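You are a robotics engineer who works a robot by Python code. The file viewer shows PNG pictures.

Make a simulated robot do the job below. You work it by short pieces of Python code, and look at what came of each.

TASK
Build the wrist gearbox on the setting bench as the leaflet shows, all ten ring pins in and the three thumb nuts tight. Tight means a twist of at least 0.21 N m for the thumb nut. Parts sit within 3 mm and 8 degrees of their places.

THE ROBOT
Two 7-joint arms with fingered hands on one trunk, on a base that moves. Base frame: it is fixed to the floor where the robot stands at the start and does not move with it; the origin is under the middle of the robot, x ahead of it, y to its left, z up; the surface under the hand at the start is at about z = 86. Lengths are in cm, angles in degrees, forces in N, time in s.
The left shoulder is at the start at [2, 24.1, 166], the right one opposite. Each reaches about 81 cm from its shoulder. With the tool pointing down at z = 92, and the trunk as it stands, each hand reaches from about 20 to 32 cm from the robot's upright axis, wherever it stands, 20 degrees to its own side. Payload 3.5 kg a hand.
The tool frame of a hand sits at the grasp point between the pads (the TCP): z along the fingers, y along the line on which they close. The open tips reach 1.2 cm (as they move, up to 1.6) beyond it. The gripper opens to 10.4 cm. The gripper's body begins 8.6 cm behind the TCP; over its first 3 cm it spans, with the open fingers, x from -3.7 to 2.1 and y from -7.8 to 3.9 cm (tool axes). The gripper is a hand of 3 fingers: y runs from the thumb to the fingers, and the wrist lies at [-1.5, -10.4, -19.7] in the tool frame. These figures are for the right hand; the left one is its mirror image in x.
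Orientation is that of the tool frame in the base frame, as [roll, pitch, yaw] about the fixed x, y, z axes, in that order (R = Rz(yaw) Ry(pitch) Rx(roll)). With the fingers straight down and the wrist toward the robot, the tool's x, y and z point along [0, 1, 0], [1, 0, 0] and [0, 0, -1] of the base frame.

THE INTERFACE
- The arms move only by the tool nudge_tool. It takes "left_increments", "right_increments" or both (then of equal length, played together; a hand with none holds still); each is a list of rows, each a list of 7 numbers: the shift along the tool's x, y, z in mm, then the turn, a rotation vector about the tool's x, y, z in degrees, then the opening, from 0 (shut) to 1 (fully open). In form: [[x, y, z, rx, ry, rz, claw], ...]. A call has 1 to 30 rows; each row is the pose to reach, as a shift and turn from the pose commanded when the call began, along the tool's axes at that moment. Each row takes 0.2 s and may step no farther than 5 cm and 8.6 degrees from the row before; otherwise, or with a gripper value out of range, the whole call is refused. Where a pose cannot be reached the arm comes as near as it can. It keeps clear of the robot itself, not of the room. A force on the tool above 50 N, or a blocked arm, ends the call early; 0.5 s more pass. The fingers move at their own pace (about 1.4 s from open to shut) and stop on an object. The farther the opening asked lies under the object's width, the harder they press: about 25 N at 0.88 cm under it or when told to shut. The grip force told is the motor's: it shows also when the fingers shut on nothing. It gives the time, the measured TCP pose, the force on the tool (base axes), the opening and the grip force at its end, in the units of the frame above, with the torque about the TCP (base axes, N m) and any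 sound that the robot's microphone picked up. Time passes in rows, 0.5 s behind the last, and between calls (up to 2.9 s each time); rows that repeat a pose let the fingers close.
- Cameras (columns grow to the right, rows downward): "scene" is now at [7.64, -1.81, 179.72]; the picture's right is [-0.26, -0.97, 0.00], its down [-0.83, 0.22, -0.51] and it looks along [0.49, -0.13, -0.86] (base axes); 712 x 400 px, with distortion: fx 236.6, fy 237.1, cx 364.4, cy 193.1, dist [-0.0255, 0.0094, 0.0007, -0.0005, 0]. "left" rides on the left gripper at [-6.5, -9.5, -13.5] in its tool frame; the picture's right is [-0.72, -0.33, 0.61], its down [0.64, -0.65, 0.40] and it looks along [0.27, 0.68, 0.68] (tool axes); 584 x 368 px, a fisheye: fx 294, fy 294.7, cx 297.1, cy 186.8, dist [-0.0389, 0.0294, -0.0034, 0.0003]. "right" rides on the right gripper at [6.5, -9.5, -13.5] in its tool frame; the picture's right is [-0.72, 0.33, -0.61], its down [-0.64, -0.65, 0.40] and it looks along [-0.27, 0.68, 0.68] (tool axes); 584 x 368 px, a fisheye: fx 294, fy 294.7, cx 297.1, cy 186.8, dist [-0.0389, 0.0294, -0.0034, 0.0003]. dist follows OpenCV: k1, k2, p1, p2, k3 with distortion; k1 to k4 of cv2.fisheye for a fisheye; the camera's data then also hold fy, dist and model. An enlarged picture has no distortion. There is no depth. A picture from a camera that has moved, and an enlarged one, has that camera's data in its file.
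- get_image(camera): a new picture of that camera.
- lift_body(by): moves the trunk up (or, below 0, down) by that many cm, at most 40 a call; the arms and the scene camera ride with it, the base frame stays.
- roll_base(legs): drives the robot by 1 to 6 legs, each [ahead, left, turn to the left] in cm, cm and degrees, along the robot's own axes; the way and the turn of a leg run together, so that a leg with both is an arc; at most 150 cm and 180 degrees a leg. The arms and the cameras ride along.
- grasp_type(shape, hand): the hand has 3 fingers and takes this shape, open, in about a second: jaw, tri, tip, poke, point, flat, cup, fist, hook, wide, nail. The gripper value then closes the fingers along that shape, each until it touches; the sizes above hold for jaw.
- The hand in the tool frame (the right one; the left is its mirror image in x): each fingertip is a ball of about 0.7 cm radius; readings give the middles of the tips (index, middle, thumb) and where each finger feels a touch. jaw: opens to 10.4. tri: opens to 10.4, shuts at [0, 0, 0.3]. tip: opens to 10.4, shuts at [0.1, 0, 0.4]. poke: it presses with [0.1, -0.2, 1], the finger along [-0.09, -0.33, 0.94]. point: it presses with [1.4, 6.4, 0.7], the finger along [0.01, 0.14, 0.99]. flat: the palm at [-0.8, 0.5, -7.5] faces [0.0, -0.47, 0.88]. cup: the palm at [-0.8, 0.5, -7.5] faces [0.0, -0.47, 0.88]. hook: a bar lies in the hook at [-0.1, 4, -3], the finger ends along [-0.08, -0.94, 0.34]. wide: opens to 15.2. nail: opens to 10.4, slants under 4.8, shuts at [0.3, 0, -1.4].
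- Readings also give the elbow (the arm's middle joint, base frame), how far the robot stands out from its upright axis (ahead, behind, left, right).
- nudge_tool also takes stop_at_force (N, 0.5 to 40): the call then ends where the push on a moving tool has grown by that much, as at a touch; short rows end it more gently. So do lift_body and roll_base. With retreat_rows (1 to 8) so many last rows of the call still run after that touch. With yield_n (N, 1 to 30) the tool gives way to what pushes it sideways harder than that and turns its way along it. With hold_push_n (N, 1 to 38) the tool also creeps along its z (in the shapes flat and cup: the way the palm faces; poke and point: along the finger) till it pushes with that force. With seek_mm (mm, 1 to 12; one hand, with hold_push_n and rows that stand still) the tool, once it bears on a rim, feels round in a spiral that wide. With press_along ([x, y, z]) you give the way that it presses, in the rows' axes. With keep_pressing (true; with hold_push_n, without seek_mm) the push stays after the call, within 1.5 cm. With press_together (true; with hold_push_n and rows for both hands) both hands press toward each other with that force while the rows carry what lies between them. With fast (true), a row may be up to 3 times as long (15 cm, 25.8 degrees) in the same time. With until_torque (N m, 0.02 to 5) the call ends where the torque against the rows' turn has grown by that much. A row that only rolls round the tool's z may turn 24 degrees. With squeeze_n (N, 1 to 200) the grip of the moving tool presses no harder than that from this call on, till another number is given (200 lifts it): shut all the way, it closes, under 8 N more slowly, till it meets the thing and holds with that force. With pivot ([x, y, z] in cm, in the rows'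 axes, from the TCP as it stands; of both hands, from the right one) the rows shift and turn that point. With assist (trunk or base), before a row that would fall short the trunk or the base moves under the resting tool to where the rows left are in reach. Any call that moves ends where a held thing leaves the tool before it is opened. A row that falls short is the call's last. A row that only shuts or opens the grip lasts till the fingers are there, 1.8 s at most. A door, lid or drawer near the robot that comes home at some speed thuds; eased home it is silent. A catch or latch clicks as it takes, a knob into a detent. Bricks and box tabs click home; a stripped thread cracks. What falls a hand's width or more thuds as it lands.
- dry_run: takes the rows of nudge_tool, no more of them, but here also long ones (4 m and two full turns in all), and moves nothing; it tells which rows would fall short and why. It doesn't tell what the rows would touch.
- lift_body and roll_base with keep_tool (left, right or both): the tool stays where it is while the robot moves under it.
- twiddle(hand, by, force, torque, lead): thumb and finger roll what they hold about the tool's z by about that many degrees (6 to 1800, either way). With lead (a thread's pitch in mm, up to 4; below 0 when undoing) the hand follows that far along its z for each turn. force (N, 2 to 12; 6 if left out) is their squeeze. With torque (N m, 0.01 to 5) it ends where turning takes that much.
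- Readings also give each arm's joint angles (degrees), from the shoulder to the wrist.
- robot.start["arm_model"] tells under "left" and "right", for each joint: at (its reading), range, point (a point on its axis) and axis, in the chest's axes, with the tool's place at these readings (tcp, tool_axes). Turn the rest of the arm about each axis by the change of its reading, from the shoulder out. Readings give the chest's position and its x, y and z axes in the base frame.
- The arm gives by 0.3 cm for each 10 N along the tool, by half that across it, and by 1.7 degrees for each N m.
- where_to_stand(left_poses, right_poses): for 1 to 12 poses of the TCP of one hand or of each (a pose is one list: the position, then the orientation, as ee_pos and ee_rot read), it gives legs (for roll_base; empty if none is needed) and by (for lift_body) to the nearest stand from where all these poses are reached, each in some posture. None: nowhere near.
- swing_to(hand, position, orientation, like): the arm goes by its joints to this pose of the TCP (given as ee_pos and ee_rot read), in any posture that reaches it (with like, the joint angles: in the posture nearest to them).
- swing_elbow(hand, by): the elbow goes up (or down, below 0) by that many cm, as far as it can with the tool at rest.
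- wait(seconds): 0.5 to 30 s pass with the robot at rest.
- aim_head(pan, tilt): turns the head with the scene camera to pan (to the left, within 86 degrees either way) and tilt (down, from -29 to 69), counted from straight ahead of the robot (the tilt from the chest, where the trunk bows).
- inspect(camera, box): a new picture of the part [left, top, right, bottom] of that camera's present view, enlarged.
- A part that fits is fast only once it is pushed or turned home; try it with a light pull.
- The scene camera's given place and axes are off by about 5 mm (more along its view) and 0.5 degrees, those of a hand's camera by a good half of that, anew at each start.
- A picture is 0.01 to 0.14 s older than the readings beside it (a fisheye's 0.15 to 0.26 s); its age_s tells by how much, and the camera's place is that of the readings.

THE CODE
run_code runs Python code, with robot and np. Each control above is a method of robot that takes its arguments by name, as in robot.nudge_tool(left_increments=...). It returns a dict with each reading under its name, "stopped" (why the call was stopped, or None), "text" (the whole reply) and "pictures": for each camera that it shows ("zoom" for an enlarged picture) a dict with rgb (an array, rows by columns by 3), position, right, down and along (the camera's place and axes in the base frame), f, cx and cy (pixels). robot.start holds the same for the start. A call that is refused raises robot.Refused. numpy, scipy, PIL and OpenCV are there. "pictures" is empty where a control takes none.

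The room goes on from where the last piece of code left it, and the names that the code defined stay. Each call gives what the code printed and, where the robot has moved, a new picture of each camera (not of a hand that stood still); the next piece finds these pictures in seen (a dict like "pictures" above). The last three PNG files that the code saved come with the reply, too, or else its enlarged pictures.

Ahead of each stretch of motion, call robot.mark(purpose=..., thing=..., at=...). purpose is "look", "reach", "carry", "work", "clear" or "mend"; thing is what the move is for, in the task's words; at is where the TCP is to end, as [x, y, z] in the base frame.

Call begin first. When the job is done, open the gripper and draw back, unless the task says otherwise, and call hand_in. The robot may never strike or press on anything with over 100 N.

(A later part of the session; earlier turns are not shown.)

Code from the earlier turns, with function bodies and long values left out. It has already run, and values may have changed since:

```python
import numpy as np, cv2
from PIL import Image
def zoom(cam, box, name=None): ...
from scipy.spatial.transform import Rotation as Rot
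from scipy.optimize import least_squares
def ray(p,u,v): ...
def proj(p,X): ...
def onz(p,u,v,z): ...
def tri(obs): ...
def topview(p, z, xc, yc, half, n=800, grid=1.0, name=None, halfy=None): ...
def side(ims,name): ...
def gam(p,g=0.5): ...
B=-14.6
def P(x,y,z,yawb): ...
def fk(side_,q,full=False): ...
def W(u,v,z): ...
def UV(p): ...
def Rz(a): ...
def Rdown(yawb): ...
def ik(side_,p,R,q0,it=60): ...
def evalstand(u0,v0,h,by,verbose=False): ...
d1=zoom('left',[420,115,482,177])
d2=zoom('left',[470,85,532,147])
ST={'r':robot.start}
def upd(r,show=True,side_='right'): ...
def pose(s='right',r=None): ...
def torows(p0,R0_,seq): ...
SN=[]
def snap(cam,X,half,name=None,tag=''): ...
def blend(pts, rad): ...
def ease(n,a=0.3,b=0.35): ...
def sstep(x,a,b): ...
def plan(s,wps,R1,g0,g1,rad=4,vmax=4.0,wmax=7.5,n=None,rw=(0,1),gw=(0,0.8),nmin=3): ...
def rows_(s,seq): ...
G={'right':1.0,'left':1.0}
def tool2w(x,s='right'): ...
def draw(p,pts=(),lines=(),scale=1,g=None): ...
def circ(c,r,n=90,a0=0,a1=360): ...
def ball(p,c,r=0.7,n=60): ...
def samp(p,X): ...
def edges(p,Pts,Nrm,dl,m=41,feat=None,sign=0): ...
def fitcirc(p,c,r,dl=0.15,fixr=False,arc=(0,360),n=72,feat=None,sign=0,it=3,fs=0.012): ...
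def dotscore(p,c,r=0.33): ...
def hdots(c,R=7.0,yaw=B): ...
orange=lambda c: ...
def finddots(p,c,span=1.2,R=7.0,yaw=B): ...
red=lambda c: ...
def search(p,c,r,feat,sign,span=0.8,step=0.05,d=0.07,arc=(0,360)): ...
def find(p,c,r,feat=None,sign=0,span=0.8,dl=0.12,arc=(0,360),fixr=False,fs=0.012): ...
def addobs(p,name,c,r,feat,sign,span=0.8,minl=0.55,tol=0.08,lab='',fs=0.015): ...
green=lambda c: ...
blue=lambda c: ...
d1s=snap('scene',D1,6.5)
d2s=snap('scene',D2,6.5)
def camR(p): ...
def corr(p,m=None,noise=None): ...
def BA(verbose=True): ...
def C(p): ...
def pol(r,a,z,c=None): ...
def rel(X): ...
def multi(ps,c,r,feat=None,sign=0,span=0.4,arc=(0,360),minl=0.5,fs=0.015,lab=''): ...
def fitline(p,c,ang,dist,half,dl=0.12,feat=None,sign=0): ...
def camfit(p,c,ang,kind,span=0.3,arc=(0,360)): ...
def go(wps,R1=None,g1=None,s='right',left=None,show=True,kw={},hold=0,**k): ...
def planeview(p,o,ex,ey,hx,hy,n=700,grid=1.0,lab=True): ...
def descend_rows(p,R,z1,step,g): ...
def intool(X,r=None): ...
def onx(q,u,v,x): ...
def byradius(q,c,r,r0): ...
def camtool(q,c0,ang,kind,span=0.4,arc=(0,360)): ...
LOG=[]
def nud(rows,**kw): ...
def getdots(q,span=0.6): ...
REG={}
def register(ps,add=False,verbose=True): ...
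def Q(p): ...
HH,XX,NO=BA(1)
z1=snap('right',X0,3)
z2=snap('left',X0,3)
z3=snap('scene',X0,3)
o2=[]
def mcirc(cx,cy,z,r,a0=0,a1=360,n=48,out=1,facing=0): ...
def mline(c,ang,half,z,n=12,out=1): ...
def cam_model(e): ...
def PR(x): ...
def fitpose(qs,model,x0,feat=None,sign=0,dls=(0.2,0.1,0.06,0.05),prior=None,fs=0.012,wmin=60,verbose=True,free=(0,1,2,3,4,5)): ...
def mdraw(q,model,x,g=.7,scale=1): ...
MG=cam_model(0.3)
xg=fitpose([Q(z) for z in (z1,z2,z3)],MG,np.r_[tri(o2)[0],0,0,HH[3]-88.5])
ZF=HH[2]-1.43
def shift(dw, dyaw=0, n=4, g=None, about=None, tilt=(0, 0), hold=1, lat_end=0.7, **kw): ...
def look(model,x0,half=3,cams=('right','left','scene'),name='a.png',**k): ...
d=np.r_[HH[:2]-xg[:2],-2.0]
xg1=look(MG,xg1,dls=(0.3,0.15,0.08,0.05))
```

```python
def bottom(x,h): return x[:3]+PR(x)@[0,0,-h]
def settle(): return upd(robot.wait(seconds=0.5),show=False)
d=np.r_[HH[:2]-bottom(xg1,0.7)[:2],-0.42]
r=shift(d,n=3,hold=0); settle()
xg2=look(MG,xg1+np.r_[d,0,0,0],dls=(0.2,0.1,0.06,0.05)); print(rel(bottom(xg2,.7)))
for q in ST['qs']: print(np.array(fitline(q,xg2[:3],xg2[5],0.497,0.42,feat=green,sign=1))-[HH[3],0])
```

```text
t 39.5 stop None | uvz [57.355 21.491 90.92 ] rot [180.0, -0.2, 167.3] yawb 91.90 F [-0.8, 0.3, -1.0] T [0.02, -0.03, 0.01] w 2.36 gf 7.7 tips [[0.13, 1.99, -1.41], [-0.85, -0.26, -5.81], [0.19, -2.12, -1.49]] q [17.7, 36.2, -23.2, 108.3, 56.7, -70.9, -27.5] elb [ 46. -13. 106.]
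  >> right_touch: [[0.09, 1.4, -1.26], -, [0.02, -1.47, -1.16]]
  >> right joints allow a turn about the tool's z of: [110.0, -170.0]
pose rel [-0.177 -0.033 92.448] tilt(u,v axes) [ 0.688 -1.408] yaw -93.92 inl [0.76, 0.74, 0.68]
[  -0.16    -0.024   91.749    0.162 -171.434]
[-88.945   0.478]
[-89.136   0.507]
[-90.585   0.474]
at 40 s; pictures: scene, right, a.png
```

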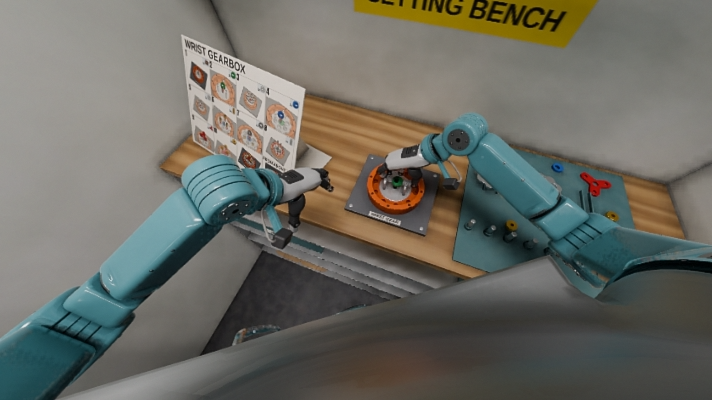

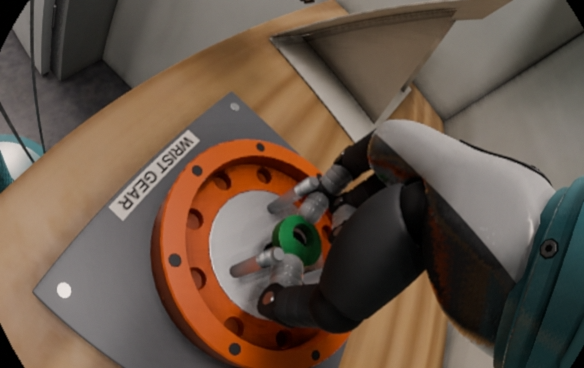

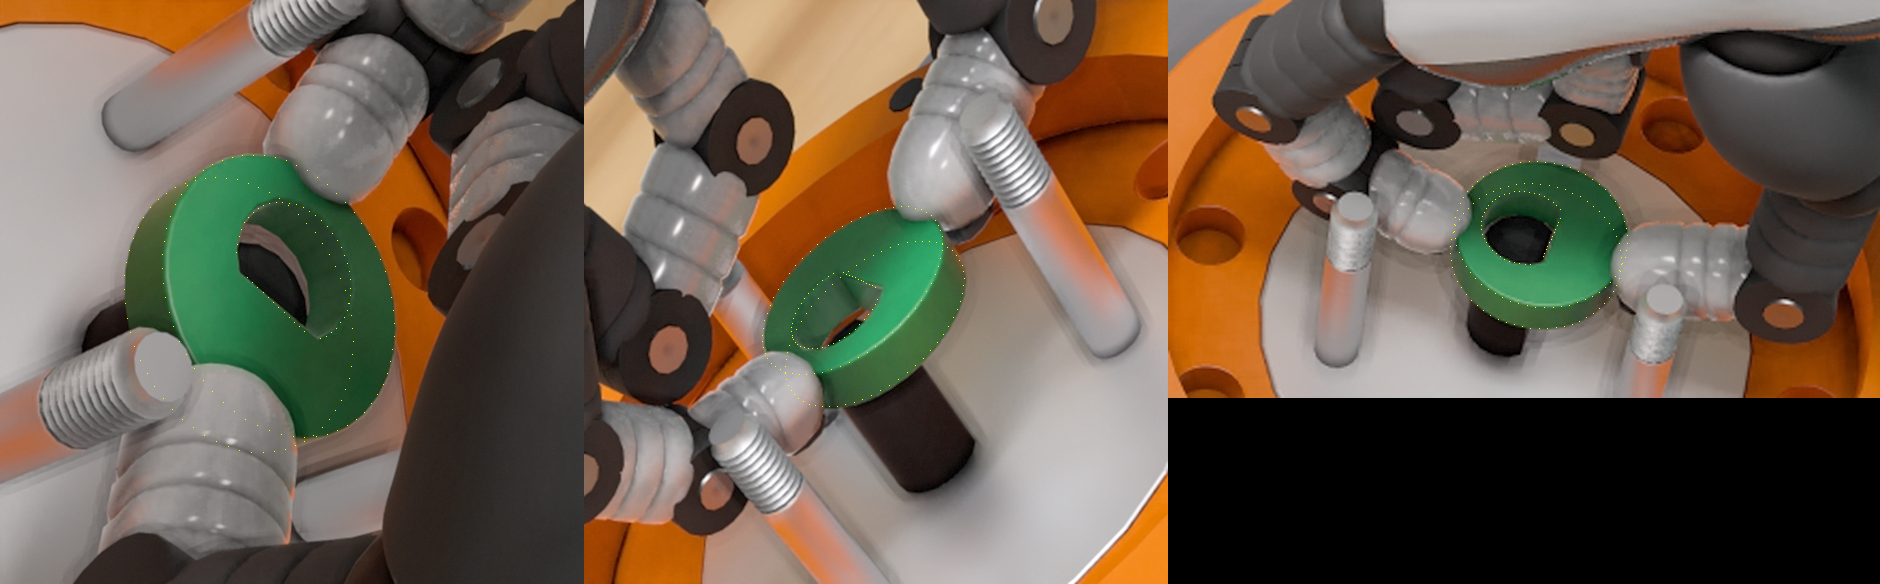

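```python
for k,v in REG.items(): print(k,v)
for a,rows,kw,r in LOG:
    print(r['time'],np.round(rows[-1],2),kw,r['right_joint angles'],r['chest position'],r['chest axes'][0],r['left_joint angles'],r['trunk travel left (down, up)'],r['robot x, y, heading'])
r=ST['r']; print(r['time'],r['right_joint angles'],r['chest position'],r['chest axes'][0],r['right_ee_pos'])
for p in SN[-30:]:
    if p['cam']=='left': print(p['t'],UV(Q(p)['position']))
def jac(q,r=None):
    r=r or ST['r']; Rc=np.array(r['chest axes']).T; pp,Rt,pts,axs=fk('right',q,True)
    Jv=(Rz(-B)@Rc@np.cross(axs,pp-pts).T)*np.pi/180; Jw=Rz(-B)@Rc@axs.T
    return np.r_[Jv,Jw]
print(jac(r['right_joint angles']))
```

```text
('right', 36.8) [ 0.002 -0.085  0.027 -0.017 -0.007  0.028]
('left', 36.8) [-0.121 -0.042  0.049  0.048  0.037 -0.05 ]
('scene', 36.8) [ 0.015  0.016  0.019 -0.021  0.014  0.002]
('right', 38.2) [ 0.071 -0.037  0.126 -0.024 -0.026 -0.005]
('left', 38.2) [-0.111 -0.041  0.028  0.034  0.067 -0.028]
('scene', 38.2) [ 0.02   0.005  0.027 -0.018  0.019  0.019]
('right', 38.7) [ 0.083 -0.073 -0.02  -0.03  -0.019  0.023]
('left', 38.7) [-0.105 -0.037  0.04   0.015  0.055 -0.049]
('scene', 38.7) [ 0.015  0.006  0.028 -0.017  0.013  0.017]
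('right', 40.0) [ 0.021 -0.085 -0.066 -0.022 -0.009 -0.077]
('left', 40.0) [-0.102 -0.031  0.037  0.01   0.054 -0.057]
('scene', 40.0) [ 0.018 -0.006  0.033 -0.015  0.018  0.018]
28.8 [ 3.   -2.    0.    0.    0.    0.    0.38] {'hold_push_n': 3} [-45.8, 9.0, 65.3, 103.1, 72.9, -56.8, -44.7] [17.08, 10.23, 129.92] [0.9351, 0.3483, -0.0654] [30.0, 28.4, -54.3, 126.2, 21.5, -81.9, 31.1] [-39.3, 36.1] [14.93, 9.56, 20.4]
29.7 [0. 0. 0. 0. 0. 0. 0.] {'hold_push_n': 3, 'squeeze_n': 8} [-45.9, 8.8, 65.3, 103.4, 72.8, -56.9, -44.5] [17.11, 10.22, 129.91] [0.9351, 0.3483, -0.0655] [30.0, 28.4, -54.3, 126.3, 21.5, -81.9, 31.1] [-39.3, 36.1] [14.94, 9.56, 20.4]
31.6 [  0.   0. -37.   0.   0.   0.   0.] {} [-49.2, 9.5, 68.4, 108.7, 74.0, -59.9, -39.8] [17.1, 10.2, 129.91] [0.9351, 0.3483, -0.0654] [30.0, 28.4, -54.3, 126.3, 21.5, -81.9, 31.1] [-39.3, 36.1] [14.94, 9.56, 20.4]
36.8 [490.66 197.34 -35.11   0.3   -0.03 -77.8    0.  ] {} [19.7, 36.9, -22.2, 110.5, 58.0, -74.1, -25.5] [17.2, 10.32, 129.92] [0.9351, 0.3483, -0.0652] [36.4, 26.3, -54.4, 125.5, 32.3, -82.5, 22.5] [-39.3, 36.1] [14.94, 9.56, 20.4]
38.2 [ 1.15  0.36 20.    0.    0.    0.    0.  ] {'stop_at_force': 3} [18.3, 36.1, -23.1, 108.2, 57.0, -71.4, -27.4] [17.19, 10.32, 129.92] [0.9351, 0.3483, -0.0651] [36.4, 26.3, -54.5, 125.4, 32.3, -82.6, 22.5] [-39.3, 36.1] [14.94, 9.56, 20.4]
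39.5 [ 0.42 -0.68  4.2   0.    0.    0.    0.  ] {} [17.7, 36.2, -23.2, 108.3, 56.7, -70.9, -27.5] [17.2, 10.32, 129.92] [0.9351, 0.3483, -0.0652] [36.4, 26.3, -54.5, 125.4, 32.3, -82.6, 22.5] [-39.3, 36.1] [14.94, 9.56, 20.4]
40.0 [17.7, 36.2, -23.2, 108.3, 56.7, -70.9, -27.5] [17.19, 10.32, 129.92] [0.9351, 0.3483, -0.0652] [60.93, 6.35, 90.94]
36.8 [ 29.435  31.867 111.819]
36.8 [ 29.435  31.867 111.819]
38.2 [ 29.457  31.822 111.798]
38.2 [ 29.457  31.822 111.798]
38.7 [ 29.46   31.837 111.801]
38.7 [ 29.46   31.837 111.801]
40.0 [ 29.461  31.844 111.797]
40.0 [ 29.461  31.844 111.797]
[[ 0.554  0.485  0.603 -0.254 -0.347  0.167 -0.062]
 [ 0.388 -0.655 -0.046  0.289  0.132  0.319  0.019]
 [ 0.658 -0.084  0.406  0.473  0.104  0.152  0.016]
 [ 0.574 -0.795  0.498  0.632  0.407  0.898 -0.023]
 [-0.819 -0.557 -0.372 -0.463  0.881 -0.338  0.602]
 [ 0.    -0.241 -0.783  0.622  0.242 -0.281 -0.798]]
at 40 s; pictures: none, as the robot has not moved
```

```python
d=np.r_[HH[:2]-bottom(xg2,0.7)[:2],-0.04]
r=shift(d,n=2,hold=0); settle()
xg3=look(MG,xg2+np.r_[d,0,0,0],dls=(0.2,0.1,0.06,0.05)); print(rel(bottom(xg3,.7)),ST['r']['right_joint angles'])
```

```text
t 40.6 stop None | uvz [57.543 21.561 91.04 ] rot [180.0, -0.2, 167.3] yawb 91.90 F [-0.4, 0.4, -0.8] T [0.02, 0.0, 0.02] w 2.36 gf 7.8 tips [[0.13, 1.99, -1.41], [-0.85, -0.26, -5.81], [0.19, -2.12, -1.49]] q [18.0, 36.1, -23.3, 107.8, 56.9, -70.9, -27.8] elb [ 46. -13. 106.]
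  >> right_touch: [[0.1, 1.41, -1.23], -, [-0.06, -1.56, -1.09]]
  >> right joints allow a turn about the tool's z of: [110.0, -170.0]
pose rel [ 0.036  0.034 92.445] tilt(u,v axes) [ 0.858 -1.449] yaw -93.13 inl [0.65, 0.75, 0.78]
[ 0.053  0.045 91.745  0.07  40.083] [18.0, 36.1, -23.3, 107.8, 56.8, -70.9, -27.8]
at 41 s; pictures: scene, a.png
```

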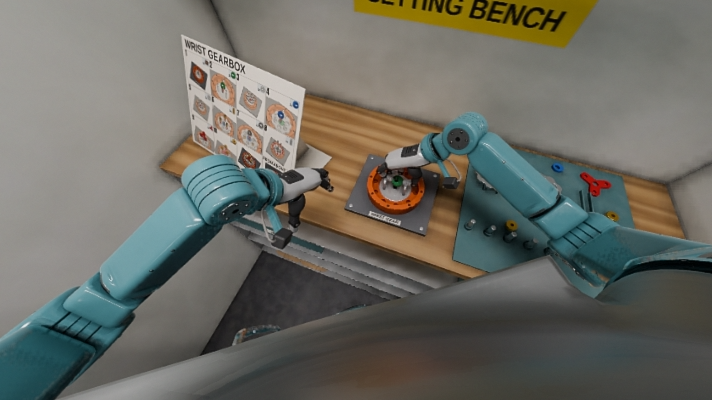

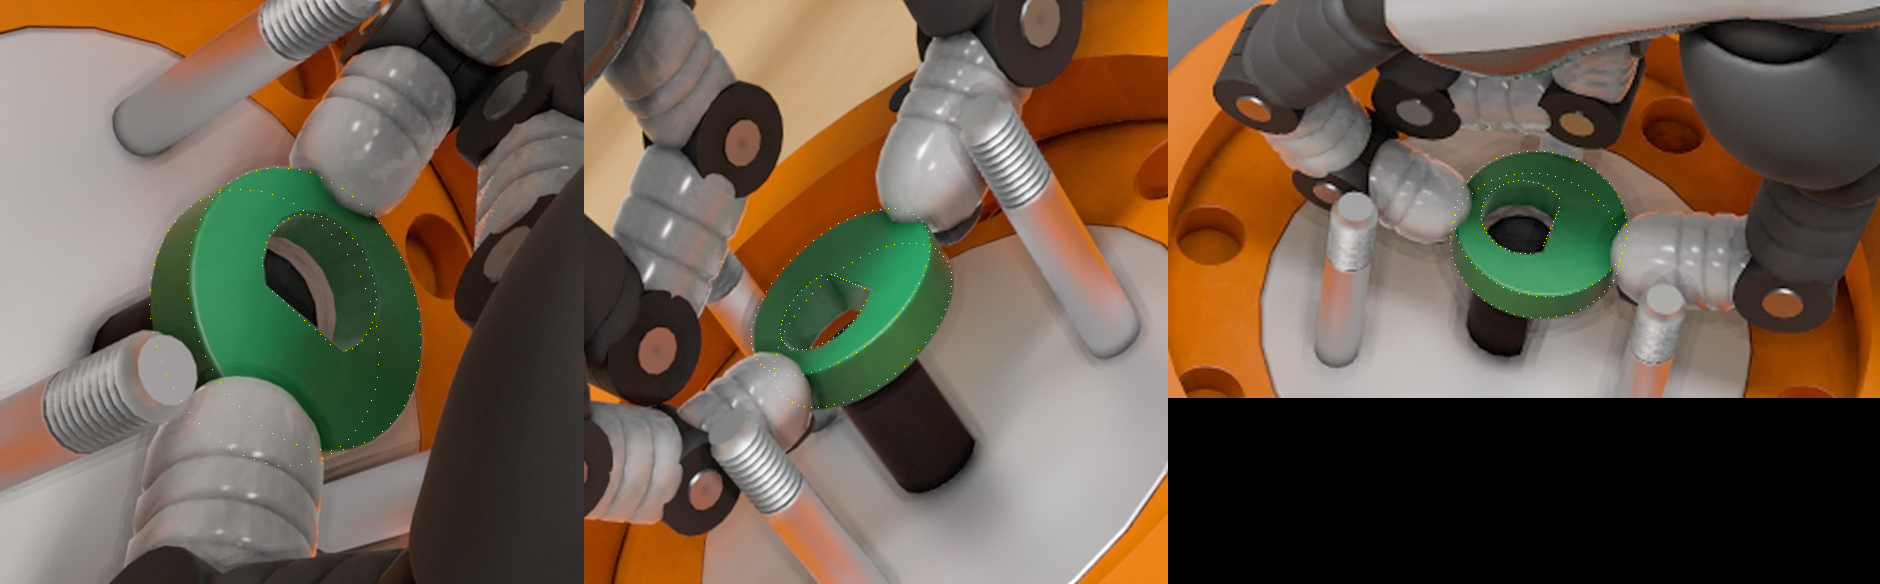

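```python
def path_rows(steps,g=None):
    # steps: list of cumulative (du,dv,dz) in housing axes
    p0,R0_=pose(); g=G['right'] if g is None else g
    return rows_('right',[(p0+Rz(HH[3])@np.array(s,float),R0_,g) for s in steps])
du,dv=-0.06,-0.03
st=[(du*.6,dv*.6,-0.03),(du,dv,-0.07)]+[(du,dv,-0.07-0.08*i) for i in range(1,6)]+[(du,dv,-z) for z in (0.62,0.85,1.15,1.45,1.72,1.92,2.0)]
r=nud(path_rows(st),stop_at_force=1.8); settle()
xg4=look(MG,xg3+np.r_[0,0,pose()[0][2]-91.0,0,0,0],dls=(0.3,0.15,0.06,0.05)); print(rel(bottom(xg4,.7)),ST['r']['right_mean force'])
```

```text
t 43.8 stop stopped in row 11 (right hand): the force on the tool changed by as much as was asked; the commanded pose now lies on the row's line, as far along as the tool got | uvz [57.72  21.359 90.1  ] rot [180.0, -0.2, 167.3] yawb 91.90 F [-0.4, 1.5, -0.9] T [0.0, 0.02, 0.02] w 2.39 gf 7.4 tips [[0.17, 1.93, -1.23], [-0.85, -0.26, -5.81], [0.19, -2.12, -1.49]] q [17.4, 35.9, -23.6, 106.6, 56.6, -69.6, -28.8] elb [ 46. -13. 106.]
  >> right_touch: [[0.1, 1.38, -1.19], -, [-0.05, -1.49, -1.06]]
  >> right joints allow a turn about the tool's z of: [110.0, -170.0]
  >> stopped in row 11 (right hand): the force on the tool changed by as much as was asked; the commanded pose now lies on the row's line, as far along as the tool got
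pose rel [ 0.036 -0.037 91.52 ] tilt(u,v axes) [ 0.538 -1.706] yaw -95.50 inl [0.65, 0.73, 0.83]
[  0.057  -0.031  90.82    0.064 -28.31 ] [-0.27, 0.98, -0.58]
at 44 s; pictures: scene, right, a.png
```

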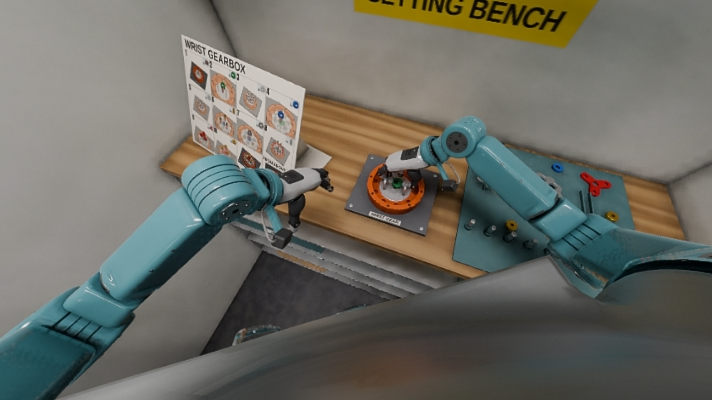

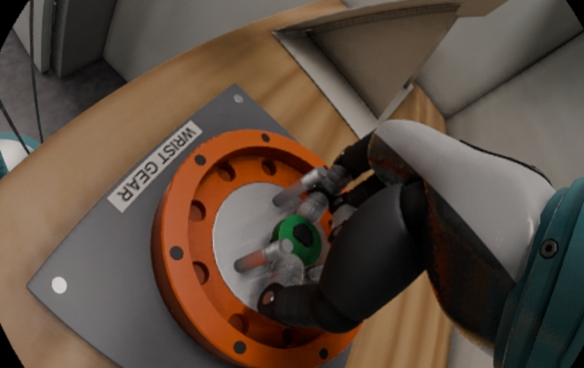

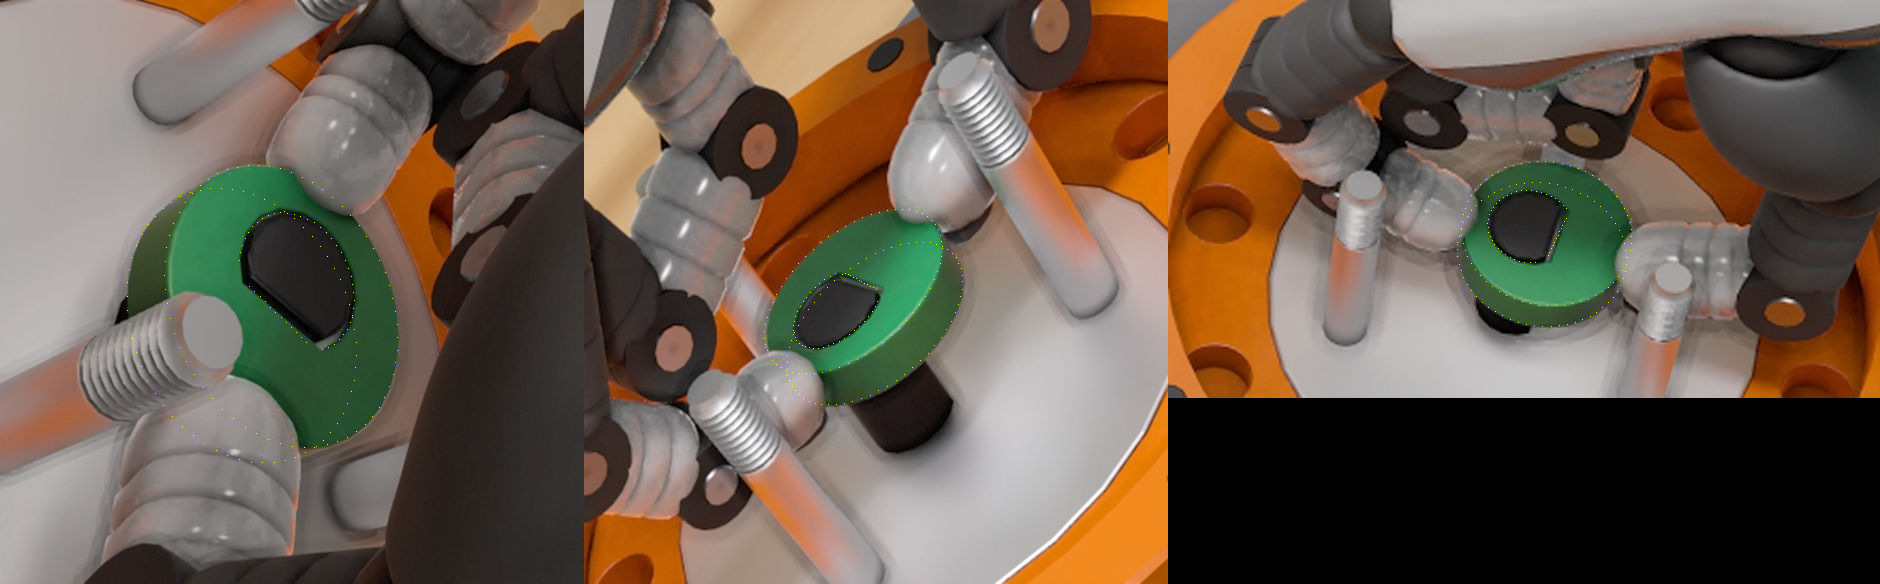

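```python
du,dv=-0.03,0.06
st=[(du*.5,dv*.5,-0.12),(du,dv,-0.35),(du,dv,-0.65),(du,dv,-0.95),(du,dv,-1.15),(du,dv,-1.28),(du,dv,-1.35)]
r=nud(path_rows(st),stop_at_force=4); settle()
xg5=look(MG,xg4+np.r_[0,0,pose()[0][2]-90.1,0,0,0],dls=(0.3,0.15,0.06,0.05),half=4.5); print(rel(bottom(xg5,.7)),ST['r']['right_mean force'])
```

```text
t 46.1 stop None | uvz [57.471 21.522 88.8  ] rot [180.0, -0.2, 167.3] yawb 91.90 F [1.2, 2.0, -0.1] T [-0.01, 0.03, 0.0] w 2.34 gf 7.7 tips [[0.25, 1.9, -1.31], [-0.85, -0.26, -5.81], [0.25, -2.08, -1.41]] q [16.7, 35.4, -24.2, 104.8, 56.3, -67.8, -30.3] elb [ 46. -13. 106.]
  >> right_touch: [[-0.05, 1.42, -1.15], -, [0.15, -1.61, -1.04]]
  >> right joints allow a turn about the tool's z of: [100.0, -170.0]
pose rel [ 0.023 -0.034 90.172] tilt(u,v axes) [ 1.689 -1.065] yaw -94.47 inl [0.57, 0.72, 0.69]
[  0.036  -0.014  89.473   0.039 -20.941] [0.52, 2.71, 0.69]
at 47 s; pictures: scene, right, a.png
```

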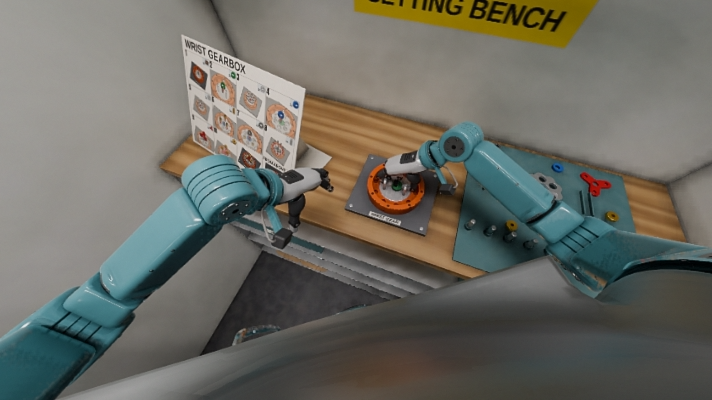

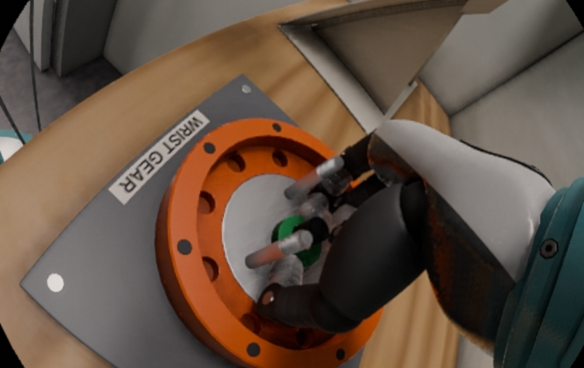

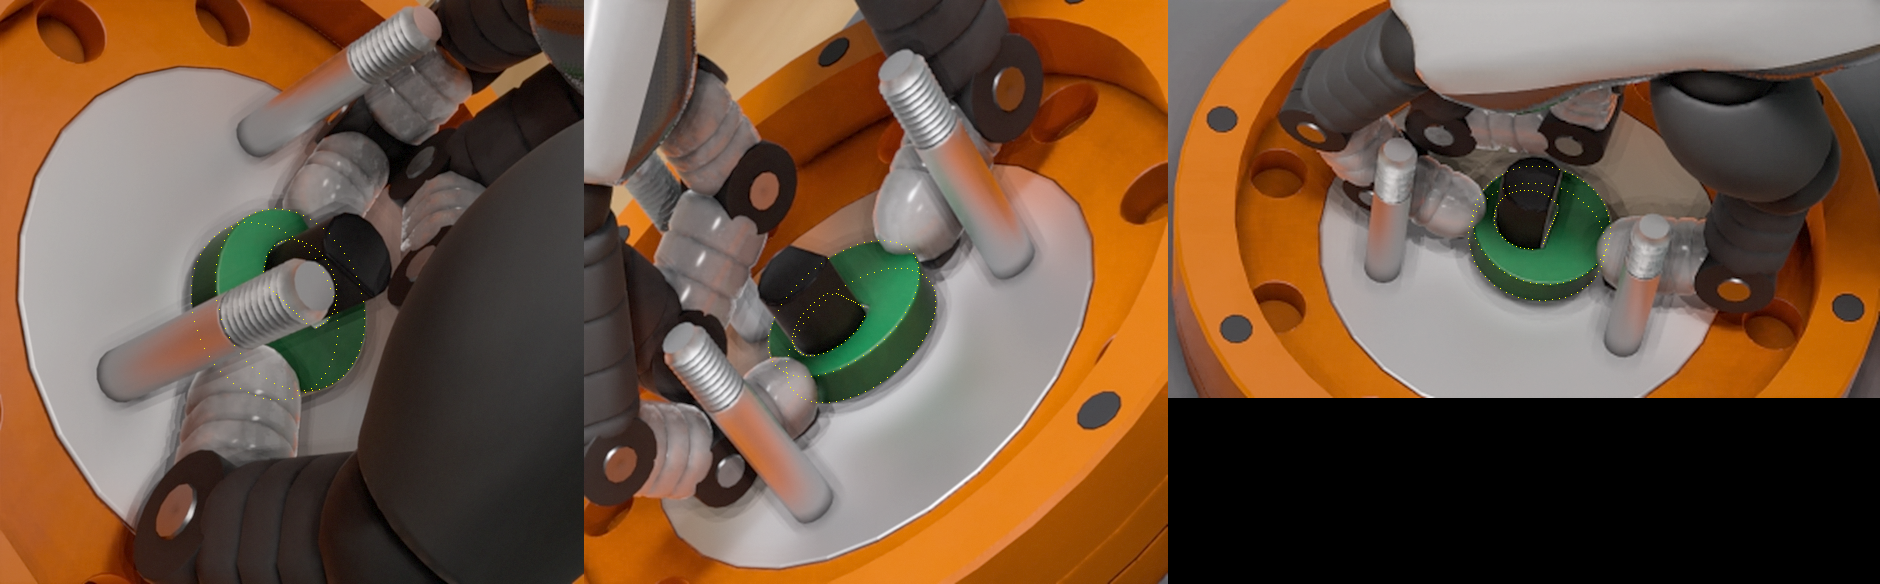

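```python
def topb(p,z,c,half,n=700,grid=1.0):
    ex=Rz(HH[3])@[0,-1,0]; ey=Rz(HH[3])@[-1,0,0]
    return planeview(p,np.r_[c[:2],z],ex,ey,half,half,n=n,grid=grid)
print(UV(XX['D1']),UV(XX['D2']))
zt=XX['D1'][2]
side([topb(gam(C(d1s),.6),zt-0.7,XX['D1'],7),topb(gam(C(d2s),.6),zt-0.7,XX['D2'],7)],'a.png')
side([topb(gam(C(d1),.6),zt-0.7,XX['D1'],7),topb(gam(C(d2),.6),zt-0.7,XX['D2'],7)],'b.png')
for nm,ps in (('D1',(d1,d1s)),('D2',(d2,d2s))):
  for p in ps:
    q=C(p); f=find(q,XX[nm],1.54,red,1,0.15); c=f['c']; o=[]
    for k in range(6):
        h=find(q,c+3.1*Rz(HH[3]+60*k)@[1,0,0],1.07,red,1,0.25); d=Rz(-HH[3])@(h['c']-c); o.append([np.hypot(*d[:2]),(np.degrees(np.arctan2(d[1],d[0]))-60*k+180)%360-180,h['r']])
    print(nm,f['r'],np.mean(o,0),np.std(o,0))
    t=np.radians(np.arange(0,360,2.)); N=np.stack([np.cos(t+np.radians(HH[3])),np.sin(t+np.radians(HH[3])),0*t],1)
    r0=4.95+0.28*np.cos(9*(t-np.pi/2)); E,w,good=edges(q,c+r0[:,None]*N,N,0.25,feat=red,sign=-1); rr=np.linalg.norm((E-c)[:,:2],axis=1)
    fn=lambda x,t: x[0]+x[1]*np.cos(9*(t-x[2]))+x[3]*np.cos(18*(t-x[2]))+x[4]*np.cos(27*(t-x[2]))
    s=least_squares(lambda x:(fn(x,t)-rr)[good],[4.95,.28,np.pi/2,0,0],loss='cauchy',f_scale=0.02); print('  lobes',s.x,np.degrees(s.x[2]),np.median(np.abs(s.fun)))
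```

```text
[71.945 -3.422 88.458] [ 71.948 -16.741  88.458]
D1 1.5421969200077559 [ 3.103 -0.007  1.066] [0.001 0.057 0.001]
  lobes [ 4.965  0.301  1.571 -0.034 -0.002] 90.00805093156787 0.006259650218305879
D1 1.5461317844249274 [3.107 0.026 1.068] [0.006 0.082 0.002]
  lobes [ 4.967  0.302  1.572 -0.034 -0.003] 90.04552200839488 0.006723446723640336
D2 1.5436997349844677 [ 3.107 -0.015  1.064] [0.003 0.05  0.001]
  lobes [ 4.968  0.3    1.571 -0.034 -0.005] 89.99234439520923 0.006574537070219044
D2 1.5443169528630105 [ 3.105 -0.023  1.067] [0.006 0.098 0.002]
  lobes [ 4.963  0.302  1.572 -0.034 -0.004] 90.04819554717571 0.00933097145160211
at 47 s; pictures: a.png, b.png
```

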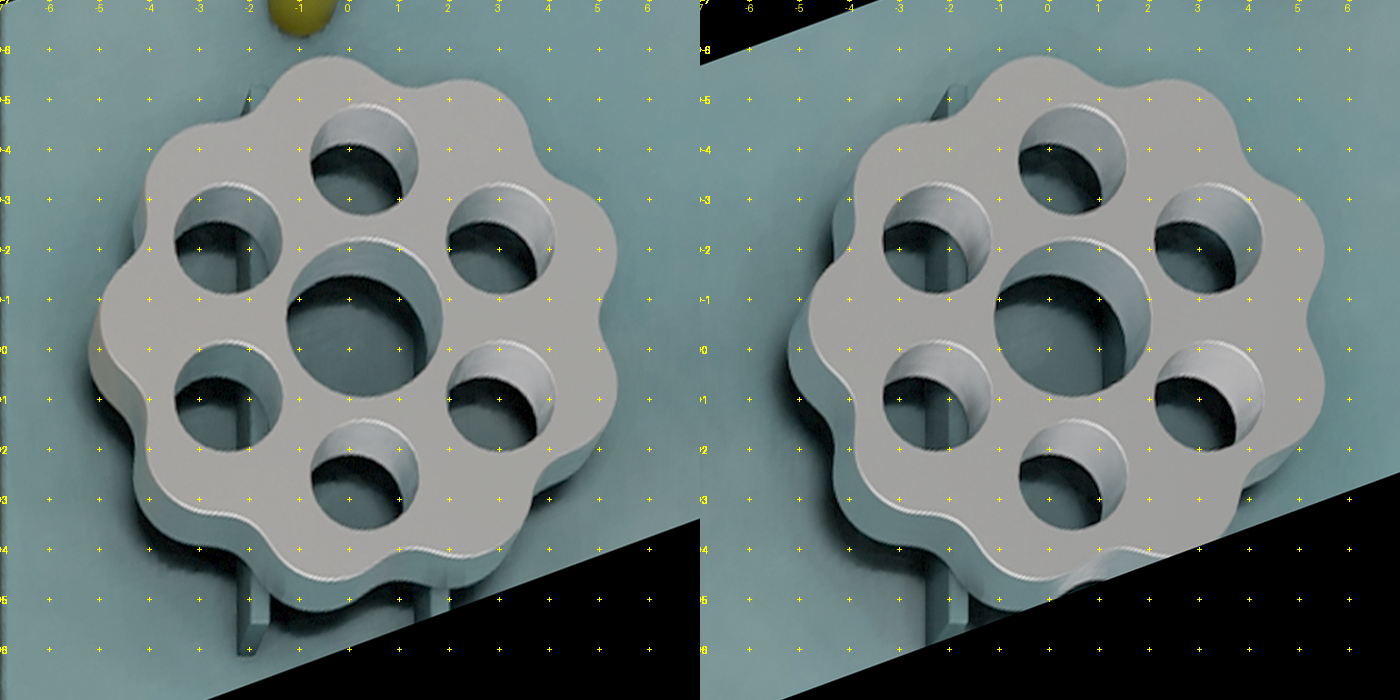

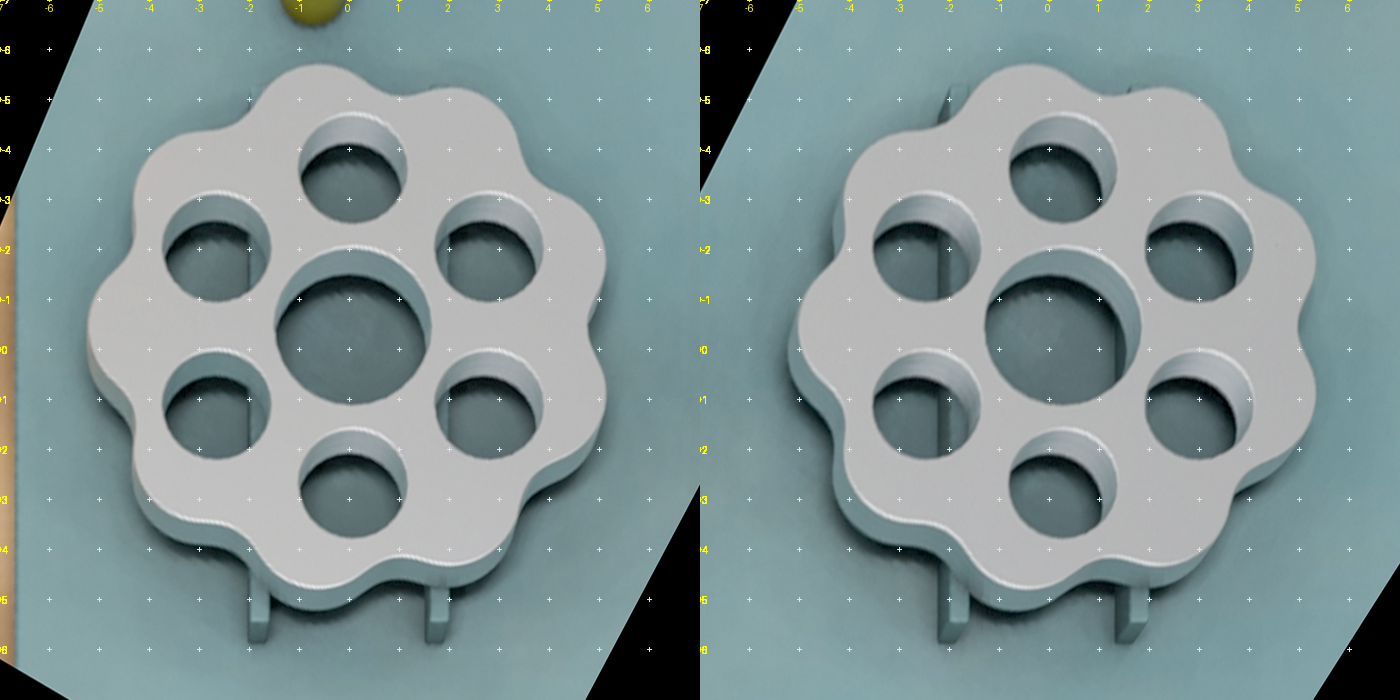

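```python
robot.mark(purpose='clear',thing='green cam',at=list(pose()[0]+[0,0,7]))
r=nud([[0,0,0,0,0,0,0.345]])
robot.mark(purpose='reach',thing='first disc',at=list(XX['D1']+Rz(HH[3])@[-0.775,1.342,0.1]))
R1=Rdown(30); mid=XX['D1']+Rz(HH[3])@[-0.775,1.342,0]; p0_=pose()[0]
tgt=np.r_[mid[:2],94.0]
r=go([np.r_[p0_[:2],97.5],np.r_[tgt[:2],97.5],tgt],R1,1.0,rad=3,vmax=3.0,rw=(0.2,0.95),gw=(0.22,0.9))
r=upd(robot.grasp_type(shape='tip',hand='right'))
xg6=look(MG,np.r_[HH[:2],ZF+0.7,0,0,HH[3]-90],cams=('left','scene'),dls=(0.3,0.15,0.06,0.05),half=4)
```

```text
t 48.1 stop None | uvz [57.609 21.547 88.89 ] rot [179.9, -0.2, 167.4] yawb 92.00 F [1.4, -0.8, 2.7] T [0.02, 0.0, -0.03] w 3.62 gf 0.2 tips [[0.25, 2.45, -1.41], [-0.88, -0.48, -4.9], [0.09, -2.61, -1.51]] q [16.7, 35.4, -24.0, 104.8, 56.4, -67.8, -30.4] elb [ 45. -13. 106.]
  >> left_mean force: [0.11, 0.05, -0.12]
  >> right_mean force: [0.48, 0.59, 0.46]
  >> right_touch: [-, [-0.4, 0.24, -2.72], -]
  >> right joints allow a turn about the tool's z of: [100.0, -170.0]
t 52.7 stop None | uvz [70.965 -2.275 93.92 ] rot [-179.9, 0.0, 105.4] yawb 30.00 F [-0.4, -0.2, -0.6] T [-0.02, 0.03, 0.01] w 9.9 gf 0.0 tips [[-0.05, 5.91, 0.23], [-0.9, -0.28, -4.75], [-0.07, -5.94, 0.21]] q [-11.5, 44.8, 19.1, 111.8, 43.3, -66.8, 8.3] elb [ 40. -23. 109.]
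  >> right joints allow a turn about the tool's z of: [230.0, -190.0]
t 53.6 stop None | uvz [70.96  -2.256 93.93 ] rot [-179.9, 0.0, 105.4] yawb 30.00 F [0.2, 0.3, -0.8] T [-0.01, 0.0, 0.01] w 9.9 gf 0.2 tips [[-0.05, 5.91, 0.23], [-0.9, -0.28, -4.75], [-0.07, -5.94, 0.21]] q [-11.5, 44.8, 19.1, 111.9, 43.3, -66.8, 8.3] elb [ 40. -23. 109.]
pose rel [ 0.05  -0.03  89.791] tilt(u,v axes) [-0.008  0.091] yaw -92.54 inl [0.63, 0.7]
at 54 s; pictures: scene, right, a.png
```

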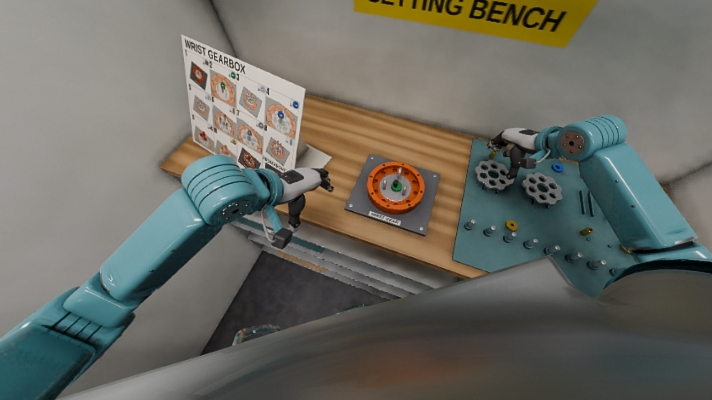

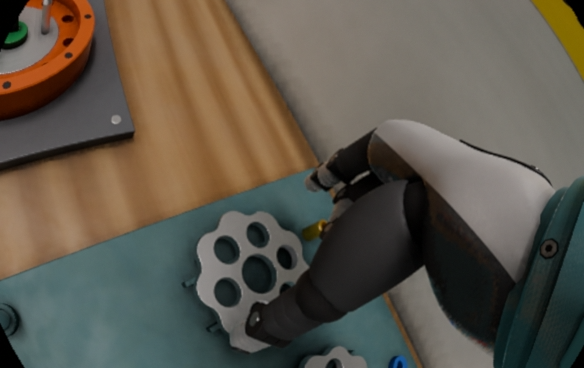

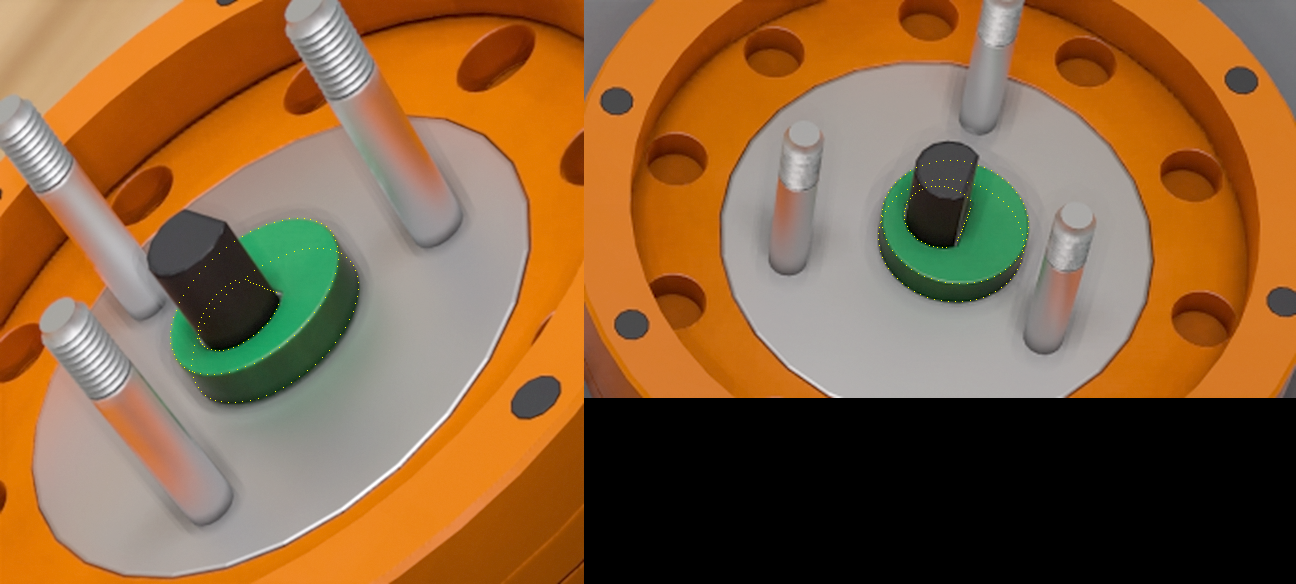

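```python
def disc_model():
    m=[mcirc(0,0,0,1.543,n=36,out=-1)]+[mcirc(3.1*np.cos(a),3.1*np.sin(a),0,1.066,n=24,out=-1) for a in np.radians(np.arange(0,360,60))]
    t=np.radians(np.arange(0,360,2.5)); rf=lambda t:4.96+0.301*np.cos(9*(t-np.pi/2))-0.034*np.cos(18*(t-np.pi/2))
    Pf=lambda t:np.stack([rf(t)*np.cos(t),rf(t)*np.sin(t),0*t],1); T=Pf(t+1e-4)-Pf(t-1e-4); T/=np.linalg.norm(T,axis=1,keepdims=True)
    m.append(dict(P=Pf(t),N=np.stack([T[:,1],-T[:,0],0*t],1),facing=0)); return m
MD=disc_model()
def gsearch(q,model,x,span=0.6,step=0.08,feat=red,sign=-1,d=0.08,yaws=(0,)):
    P=np.concatenate([m['P'] for m in model if m['facing']==0])[::2]; N=np.concatenate([m['N'] for m in model if m['facing']==0])[::2]
    g=np.arange(-span,span+1e-3,step); O=np.array([[a,b,0] for a in g for b in g]); best=(-1,None)
    for yw in yaws:
        xx=np.array(x,float); xx[5]+=yw; R=PR(xx); Pw=P@R.T+xx[:3]; Nw=N@R.T
        A,ok=samp(q,O[:,None]+Pw-d*Nw); Bq,_=samp(q,O[:,None]+Pw+d*Nw)
        df=np.linalg.norm(Bq-A,axis=-1) if sign==0 else sign*(feat(Bq)-feat(A)); sc=np.sqrt(df.clip(0)*ok).mean(1)
        if sc.max()>best[0]: xx[:3]+=O[sc.argmax()]; best=(sc.max(),xx)
    return best[1]
def handlook(model,x0,half,name='a.png',span=0.6,feat=red,sign=-1,yaws=(0,),prior=(1,1,1,0.3,0.3,50),**k):
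    q=corr(snap('right',x0[:3],half)); x=gsearch(q,model,x0,span,feat=feat,sign=sign,yaws=yaws)
    x=fitpose([q],model,x,feat=feat,sign=sign,prior=prior,dls=(0.2,0.1,0.06,0.05),**k); print('  uv',UV(x[:3]),'in tool',intool(x[:3]))
    if name: mdraw(q,model,x,scale=1.4).save(name)
    return x
xd=handlook(MD,np.r_[XX['D1'],0,0,HH[3]],6.5,name=None)
mid=xd[:3]+Rz(xd[5])@[-0.775,1.342,0]; R1=Rdown(xd[5]-B+30); tgt=mid-R1@[0,-0.05,0]; tgt[2]=xd[2]+1.7
r=go([tgt+[0,0,1.5],tgt],R1,0.36,vmax=0.9,gw=(0,0.55),nmin=8); settle()
xd=handlook(MD,xd,6.5); print('mid in tool',intool(xd[:3]+Rz(xd[5])@[-0.775,1.342,0]),ST['r']['right_fingertips'])
Image.fromarray(snap('scene',xd[:3]+[0,0,1.5],6)['rgb']).save('b.png')
```

```text
pose rel [ 14.351 -24.99   88.568] tilt(u,v axes) [0.029 0.009] yaw 0.02 inl [0.72]
  uv [71.952 -3.303 88.568] in tool [-1.403  0.345  5.362]
t 55.6 stop None | uvz [71.444 -1.851 90.26 ] rot [179.6, 0.2, 105.4] yawb 30.00 F [0.7, 0.2, 0.3] T [0.01, -0.01, -0.01] w 3.88 gf 0.2 tips [[-0.08, 2.53, 0.43], [-0.94, -0.44, -4.73], [-0.04, -2.84, 0.22]] q [-10.5, 42.1, 15.3, 106.9, 40.4, -61.2, 6.1] elb [ 39. -23. 108.]
  >> right joints allow a turn about the tool's z of: [220.0, -180.0]
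pose rel [ 14.355 -24.964  88.656] tilt(u,v axes) [0.109 0.111] yaw 0.06 inl [0.6]
  uv [71.956 -3.276 88.656] in tool [-1.487 -0.27   1.608]
mid in tool [ 0.062 -0.274  1.602] [[-0.08, 2.53, 0.43], [-0.94, -0.44, -4.73], [-0.04, -2.63, 0.26]]
at 56 s; pictures: scene, right, a.png, b.png
```

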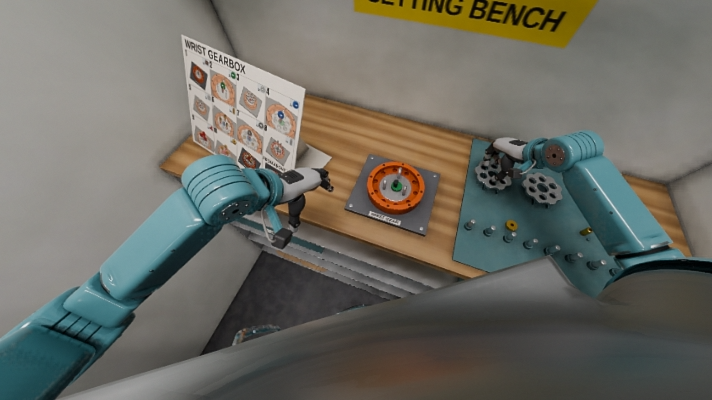

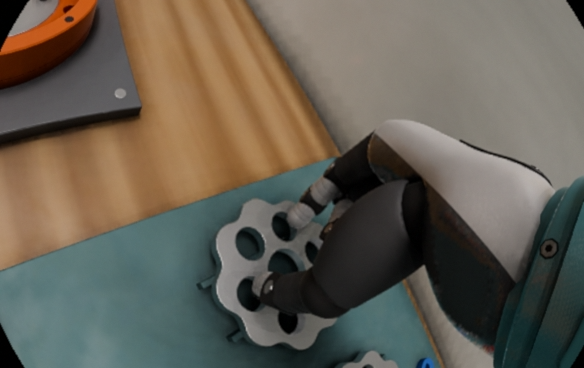

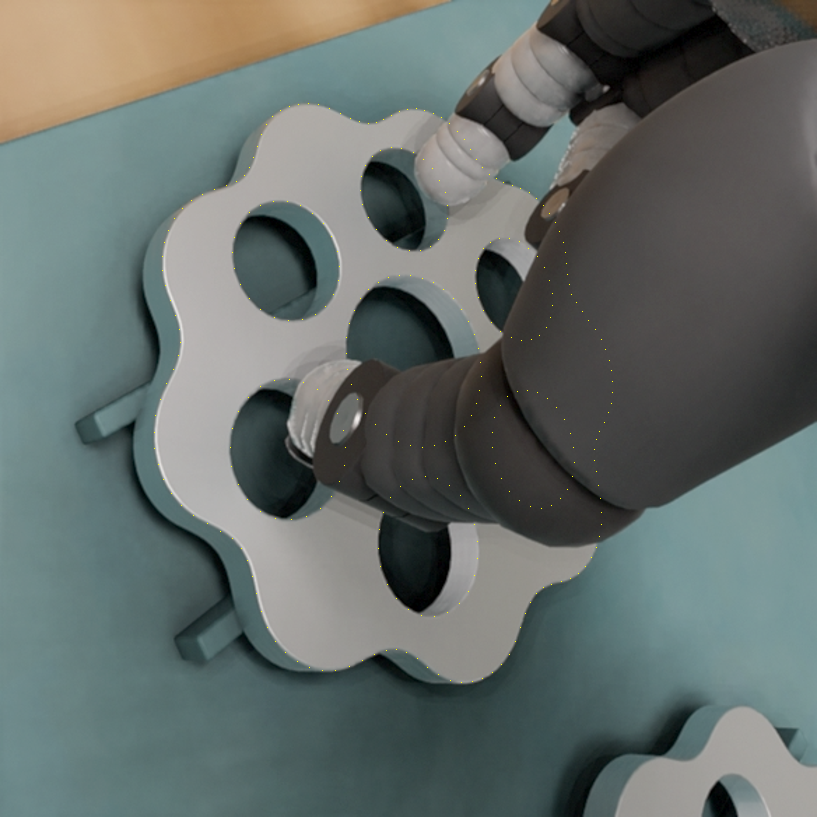

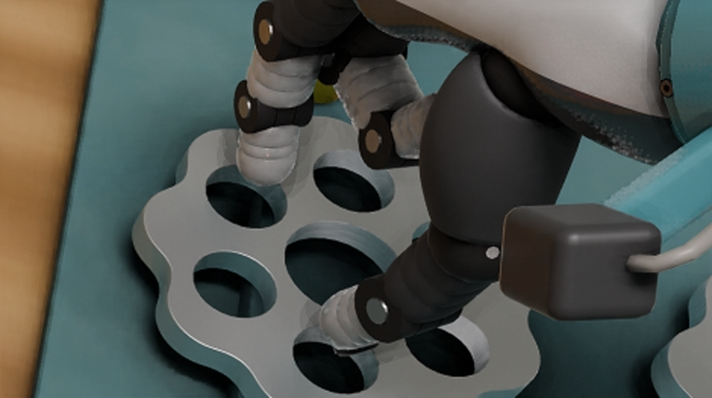

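```python
def trows(steps,g=None):
    g=G['right'] if g is None else g
    return [[10*s[0],10*s[1],10*s[2],0,0,0,g] for s in steps]
dx,dy=0.09,-0.2
r=nud(trows([(dx*.6,dy*.6,0.1),(dx,dy,0.25)]+[(dx,dy,z) for z in (0.45,0.7,0.95,1.15,1.3,1.43,1.54,1.62)]),stop_at_force=2.5); settle()
xd=handlook(MD,xd,6.5); print('mid in tool',intool(xd[:3]+Rz(xd[5])@[-0.775,1.342,0]),ST['r'].get('right_touch'))
Image.fromarray(snap('scene',xd[:3]+[0,0,1.5],6)['rgb']).save('b.png')
```

```text
t 58.5 stop None | uvz [71.143 -1.847 88.56 ] rot [179.6, 0.2, 105.4] yawb 30.00 F [0.8, 0.2, -0.5] T [0.0, 0.02, 0.03] w 3.79 gf 0.0 tips [[-0.08, 2.53, 0.43], [-0.94, -0.44, -4.73], [-0.04, -2.63, 0.26]] q [-11.0, 40.9, 14.4, 105.1, 39.5, -58.8, 5.2] elb [ 38. -22. 108.]
  >> right joints allow a turn about the tool's z of: [220.0, -180.0]
pose rel [ 14.225 -25.011  88.679] tilt(u,v axes) [0.057 0.186] yaw 0.10 inl [0.52]
  uv [71.826 -3.324 88.679] in tool [-1.627 -0.127 -0.124]
mid in tool [-0.077 -0.131 -0.13 ] None
at 59 s; pictures: scene, right, a.png, b.png
```

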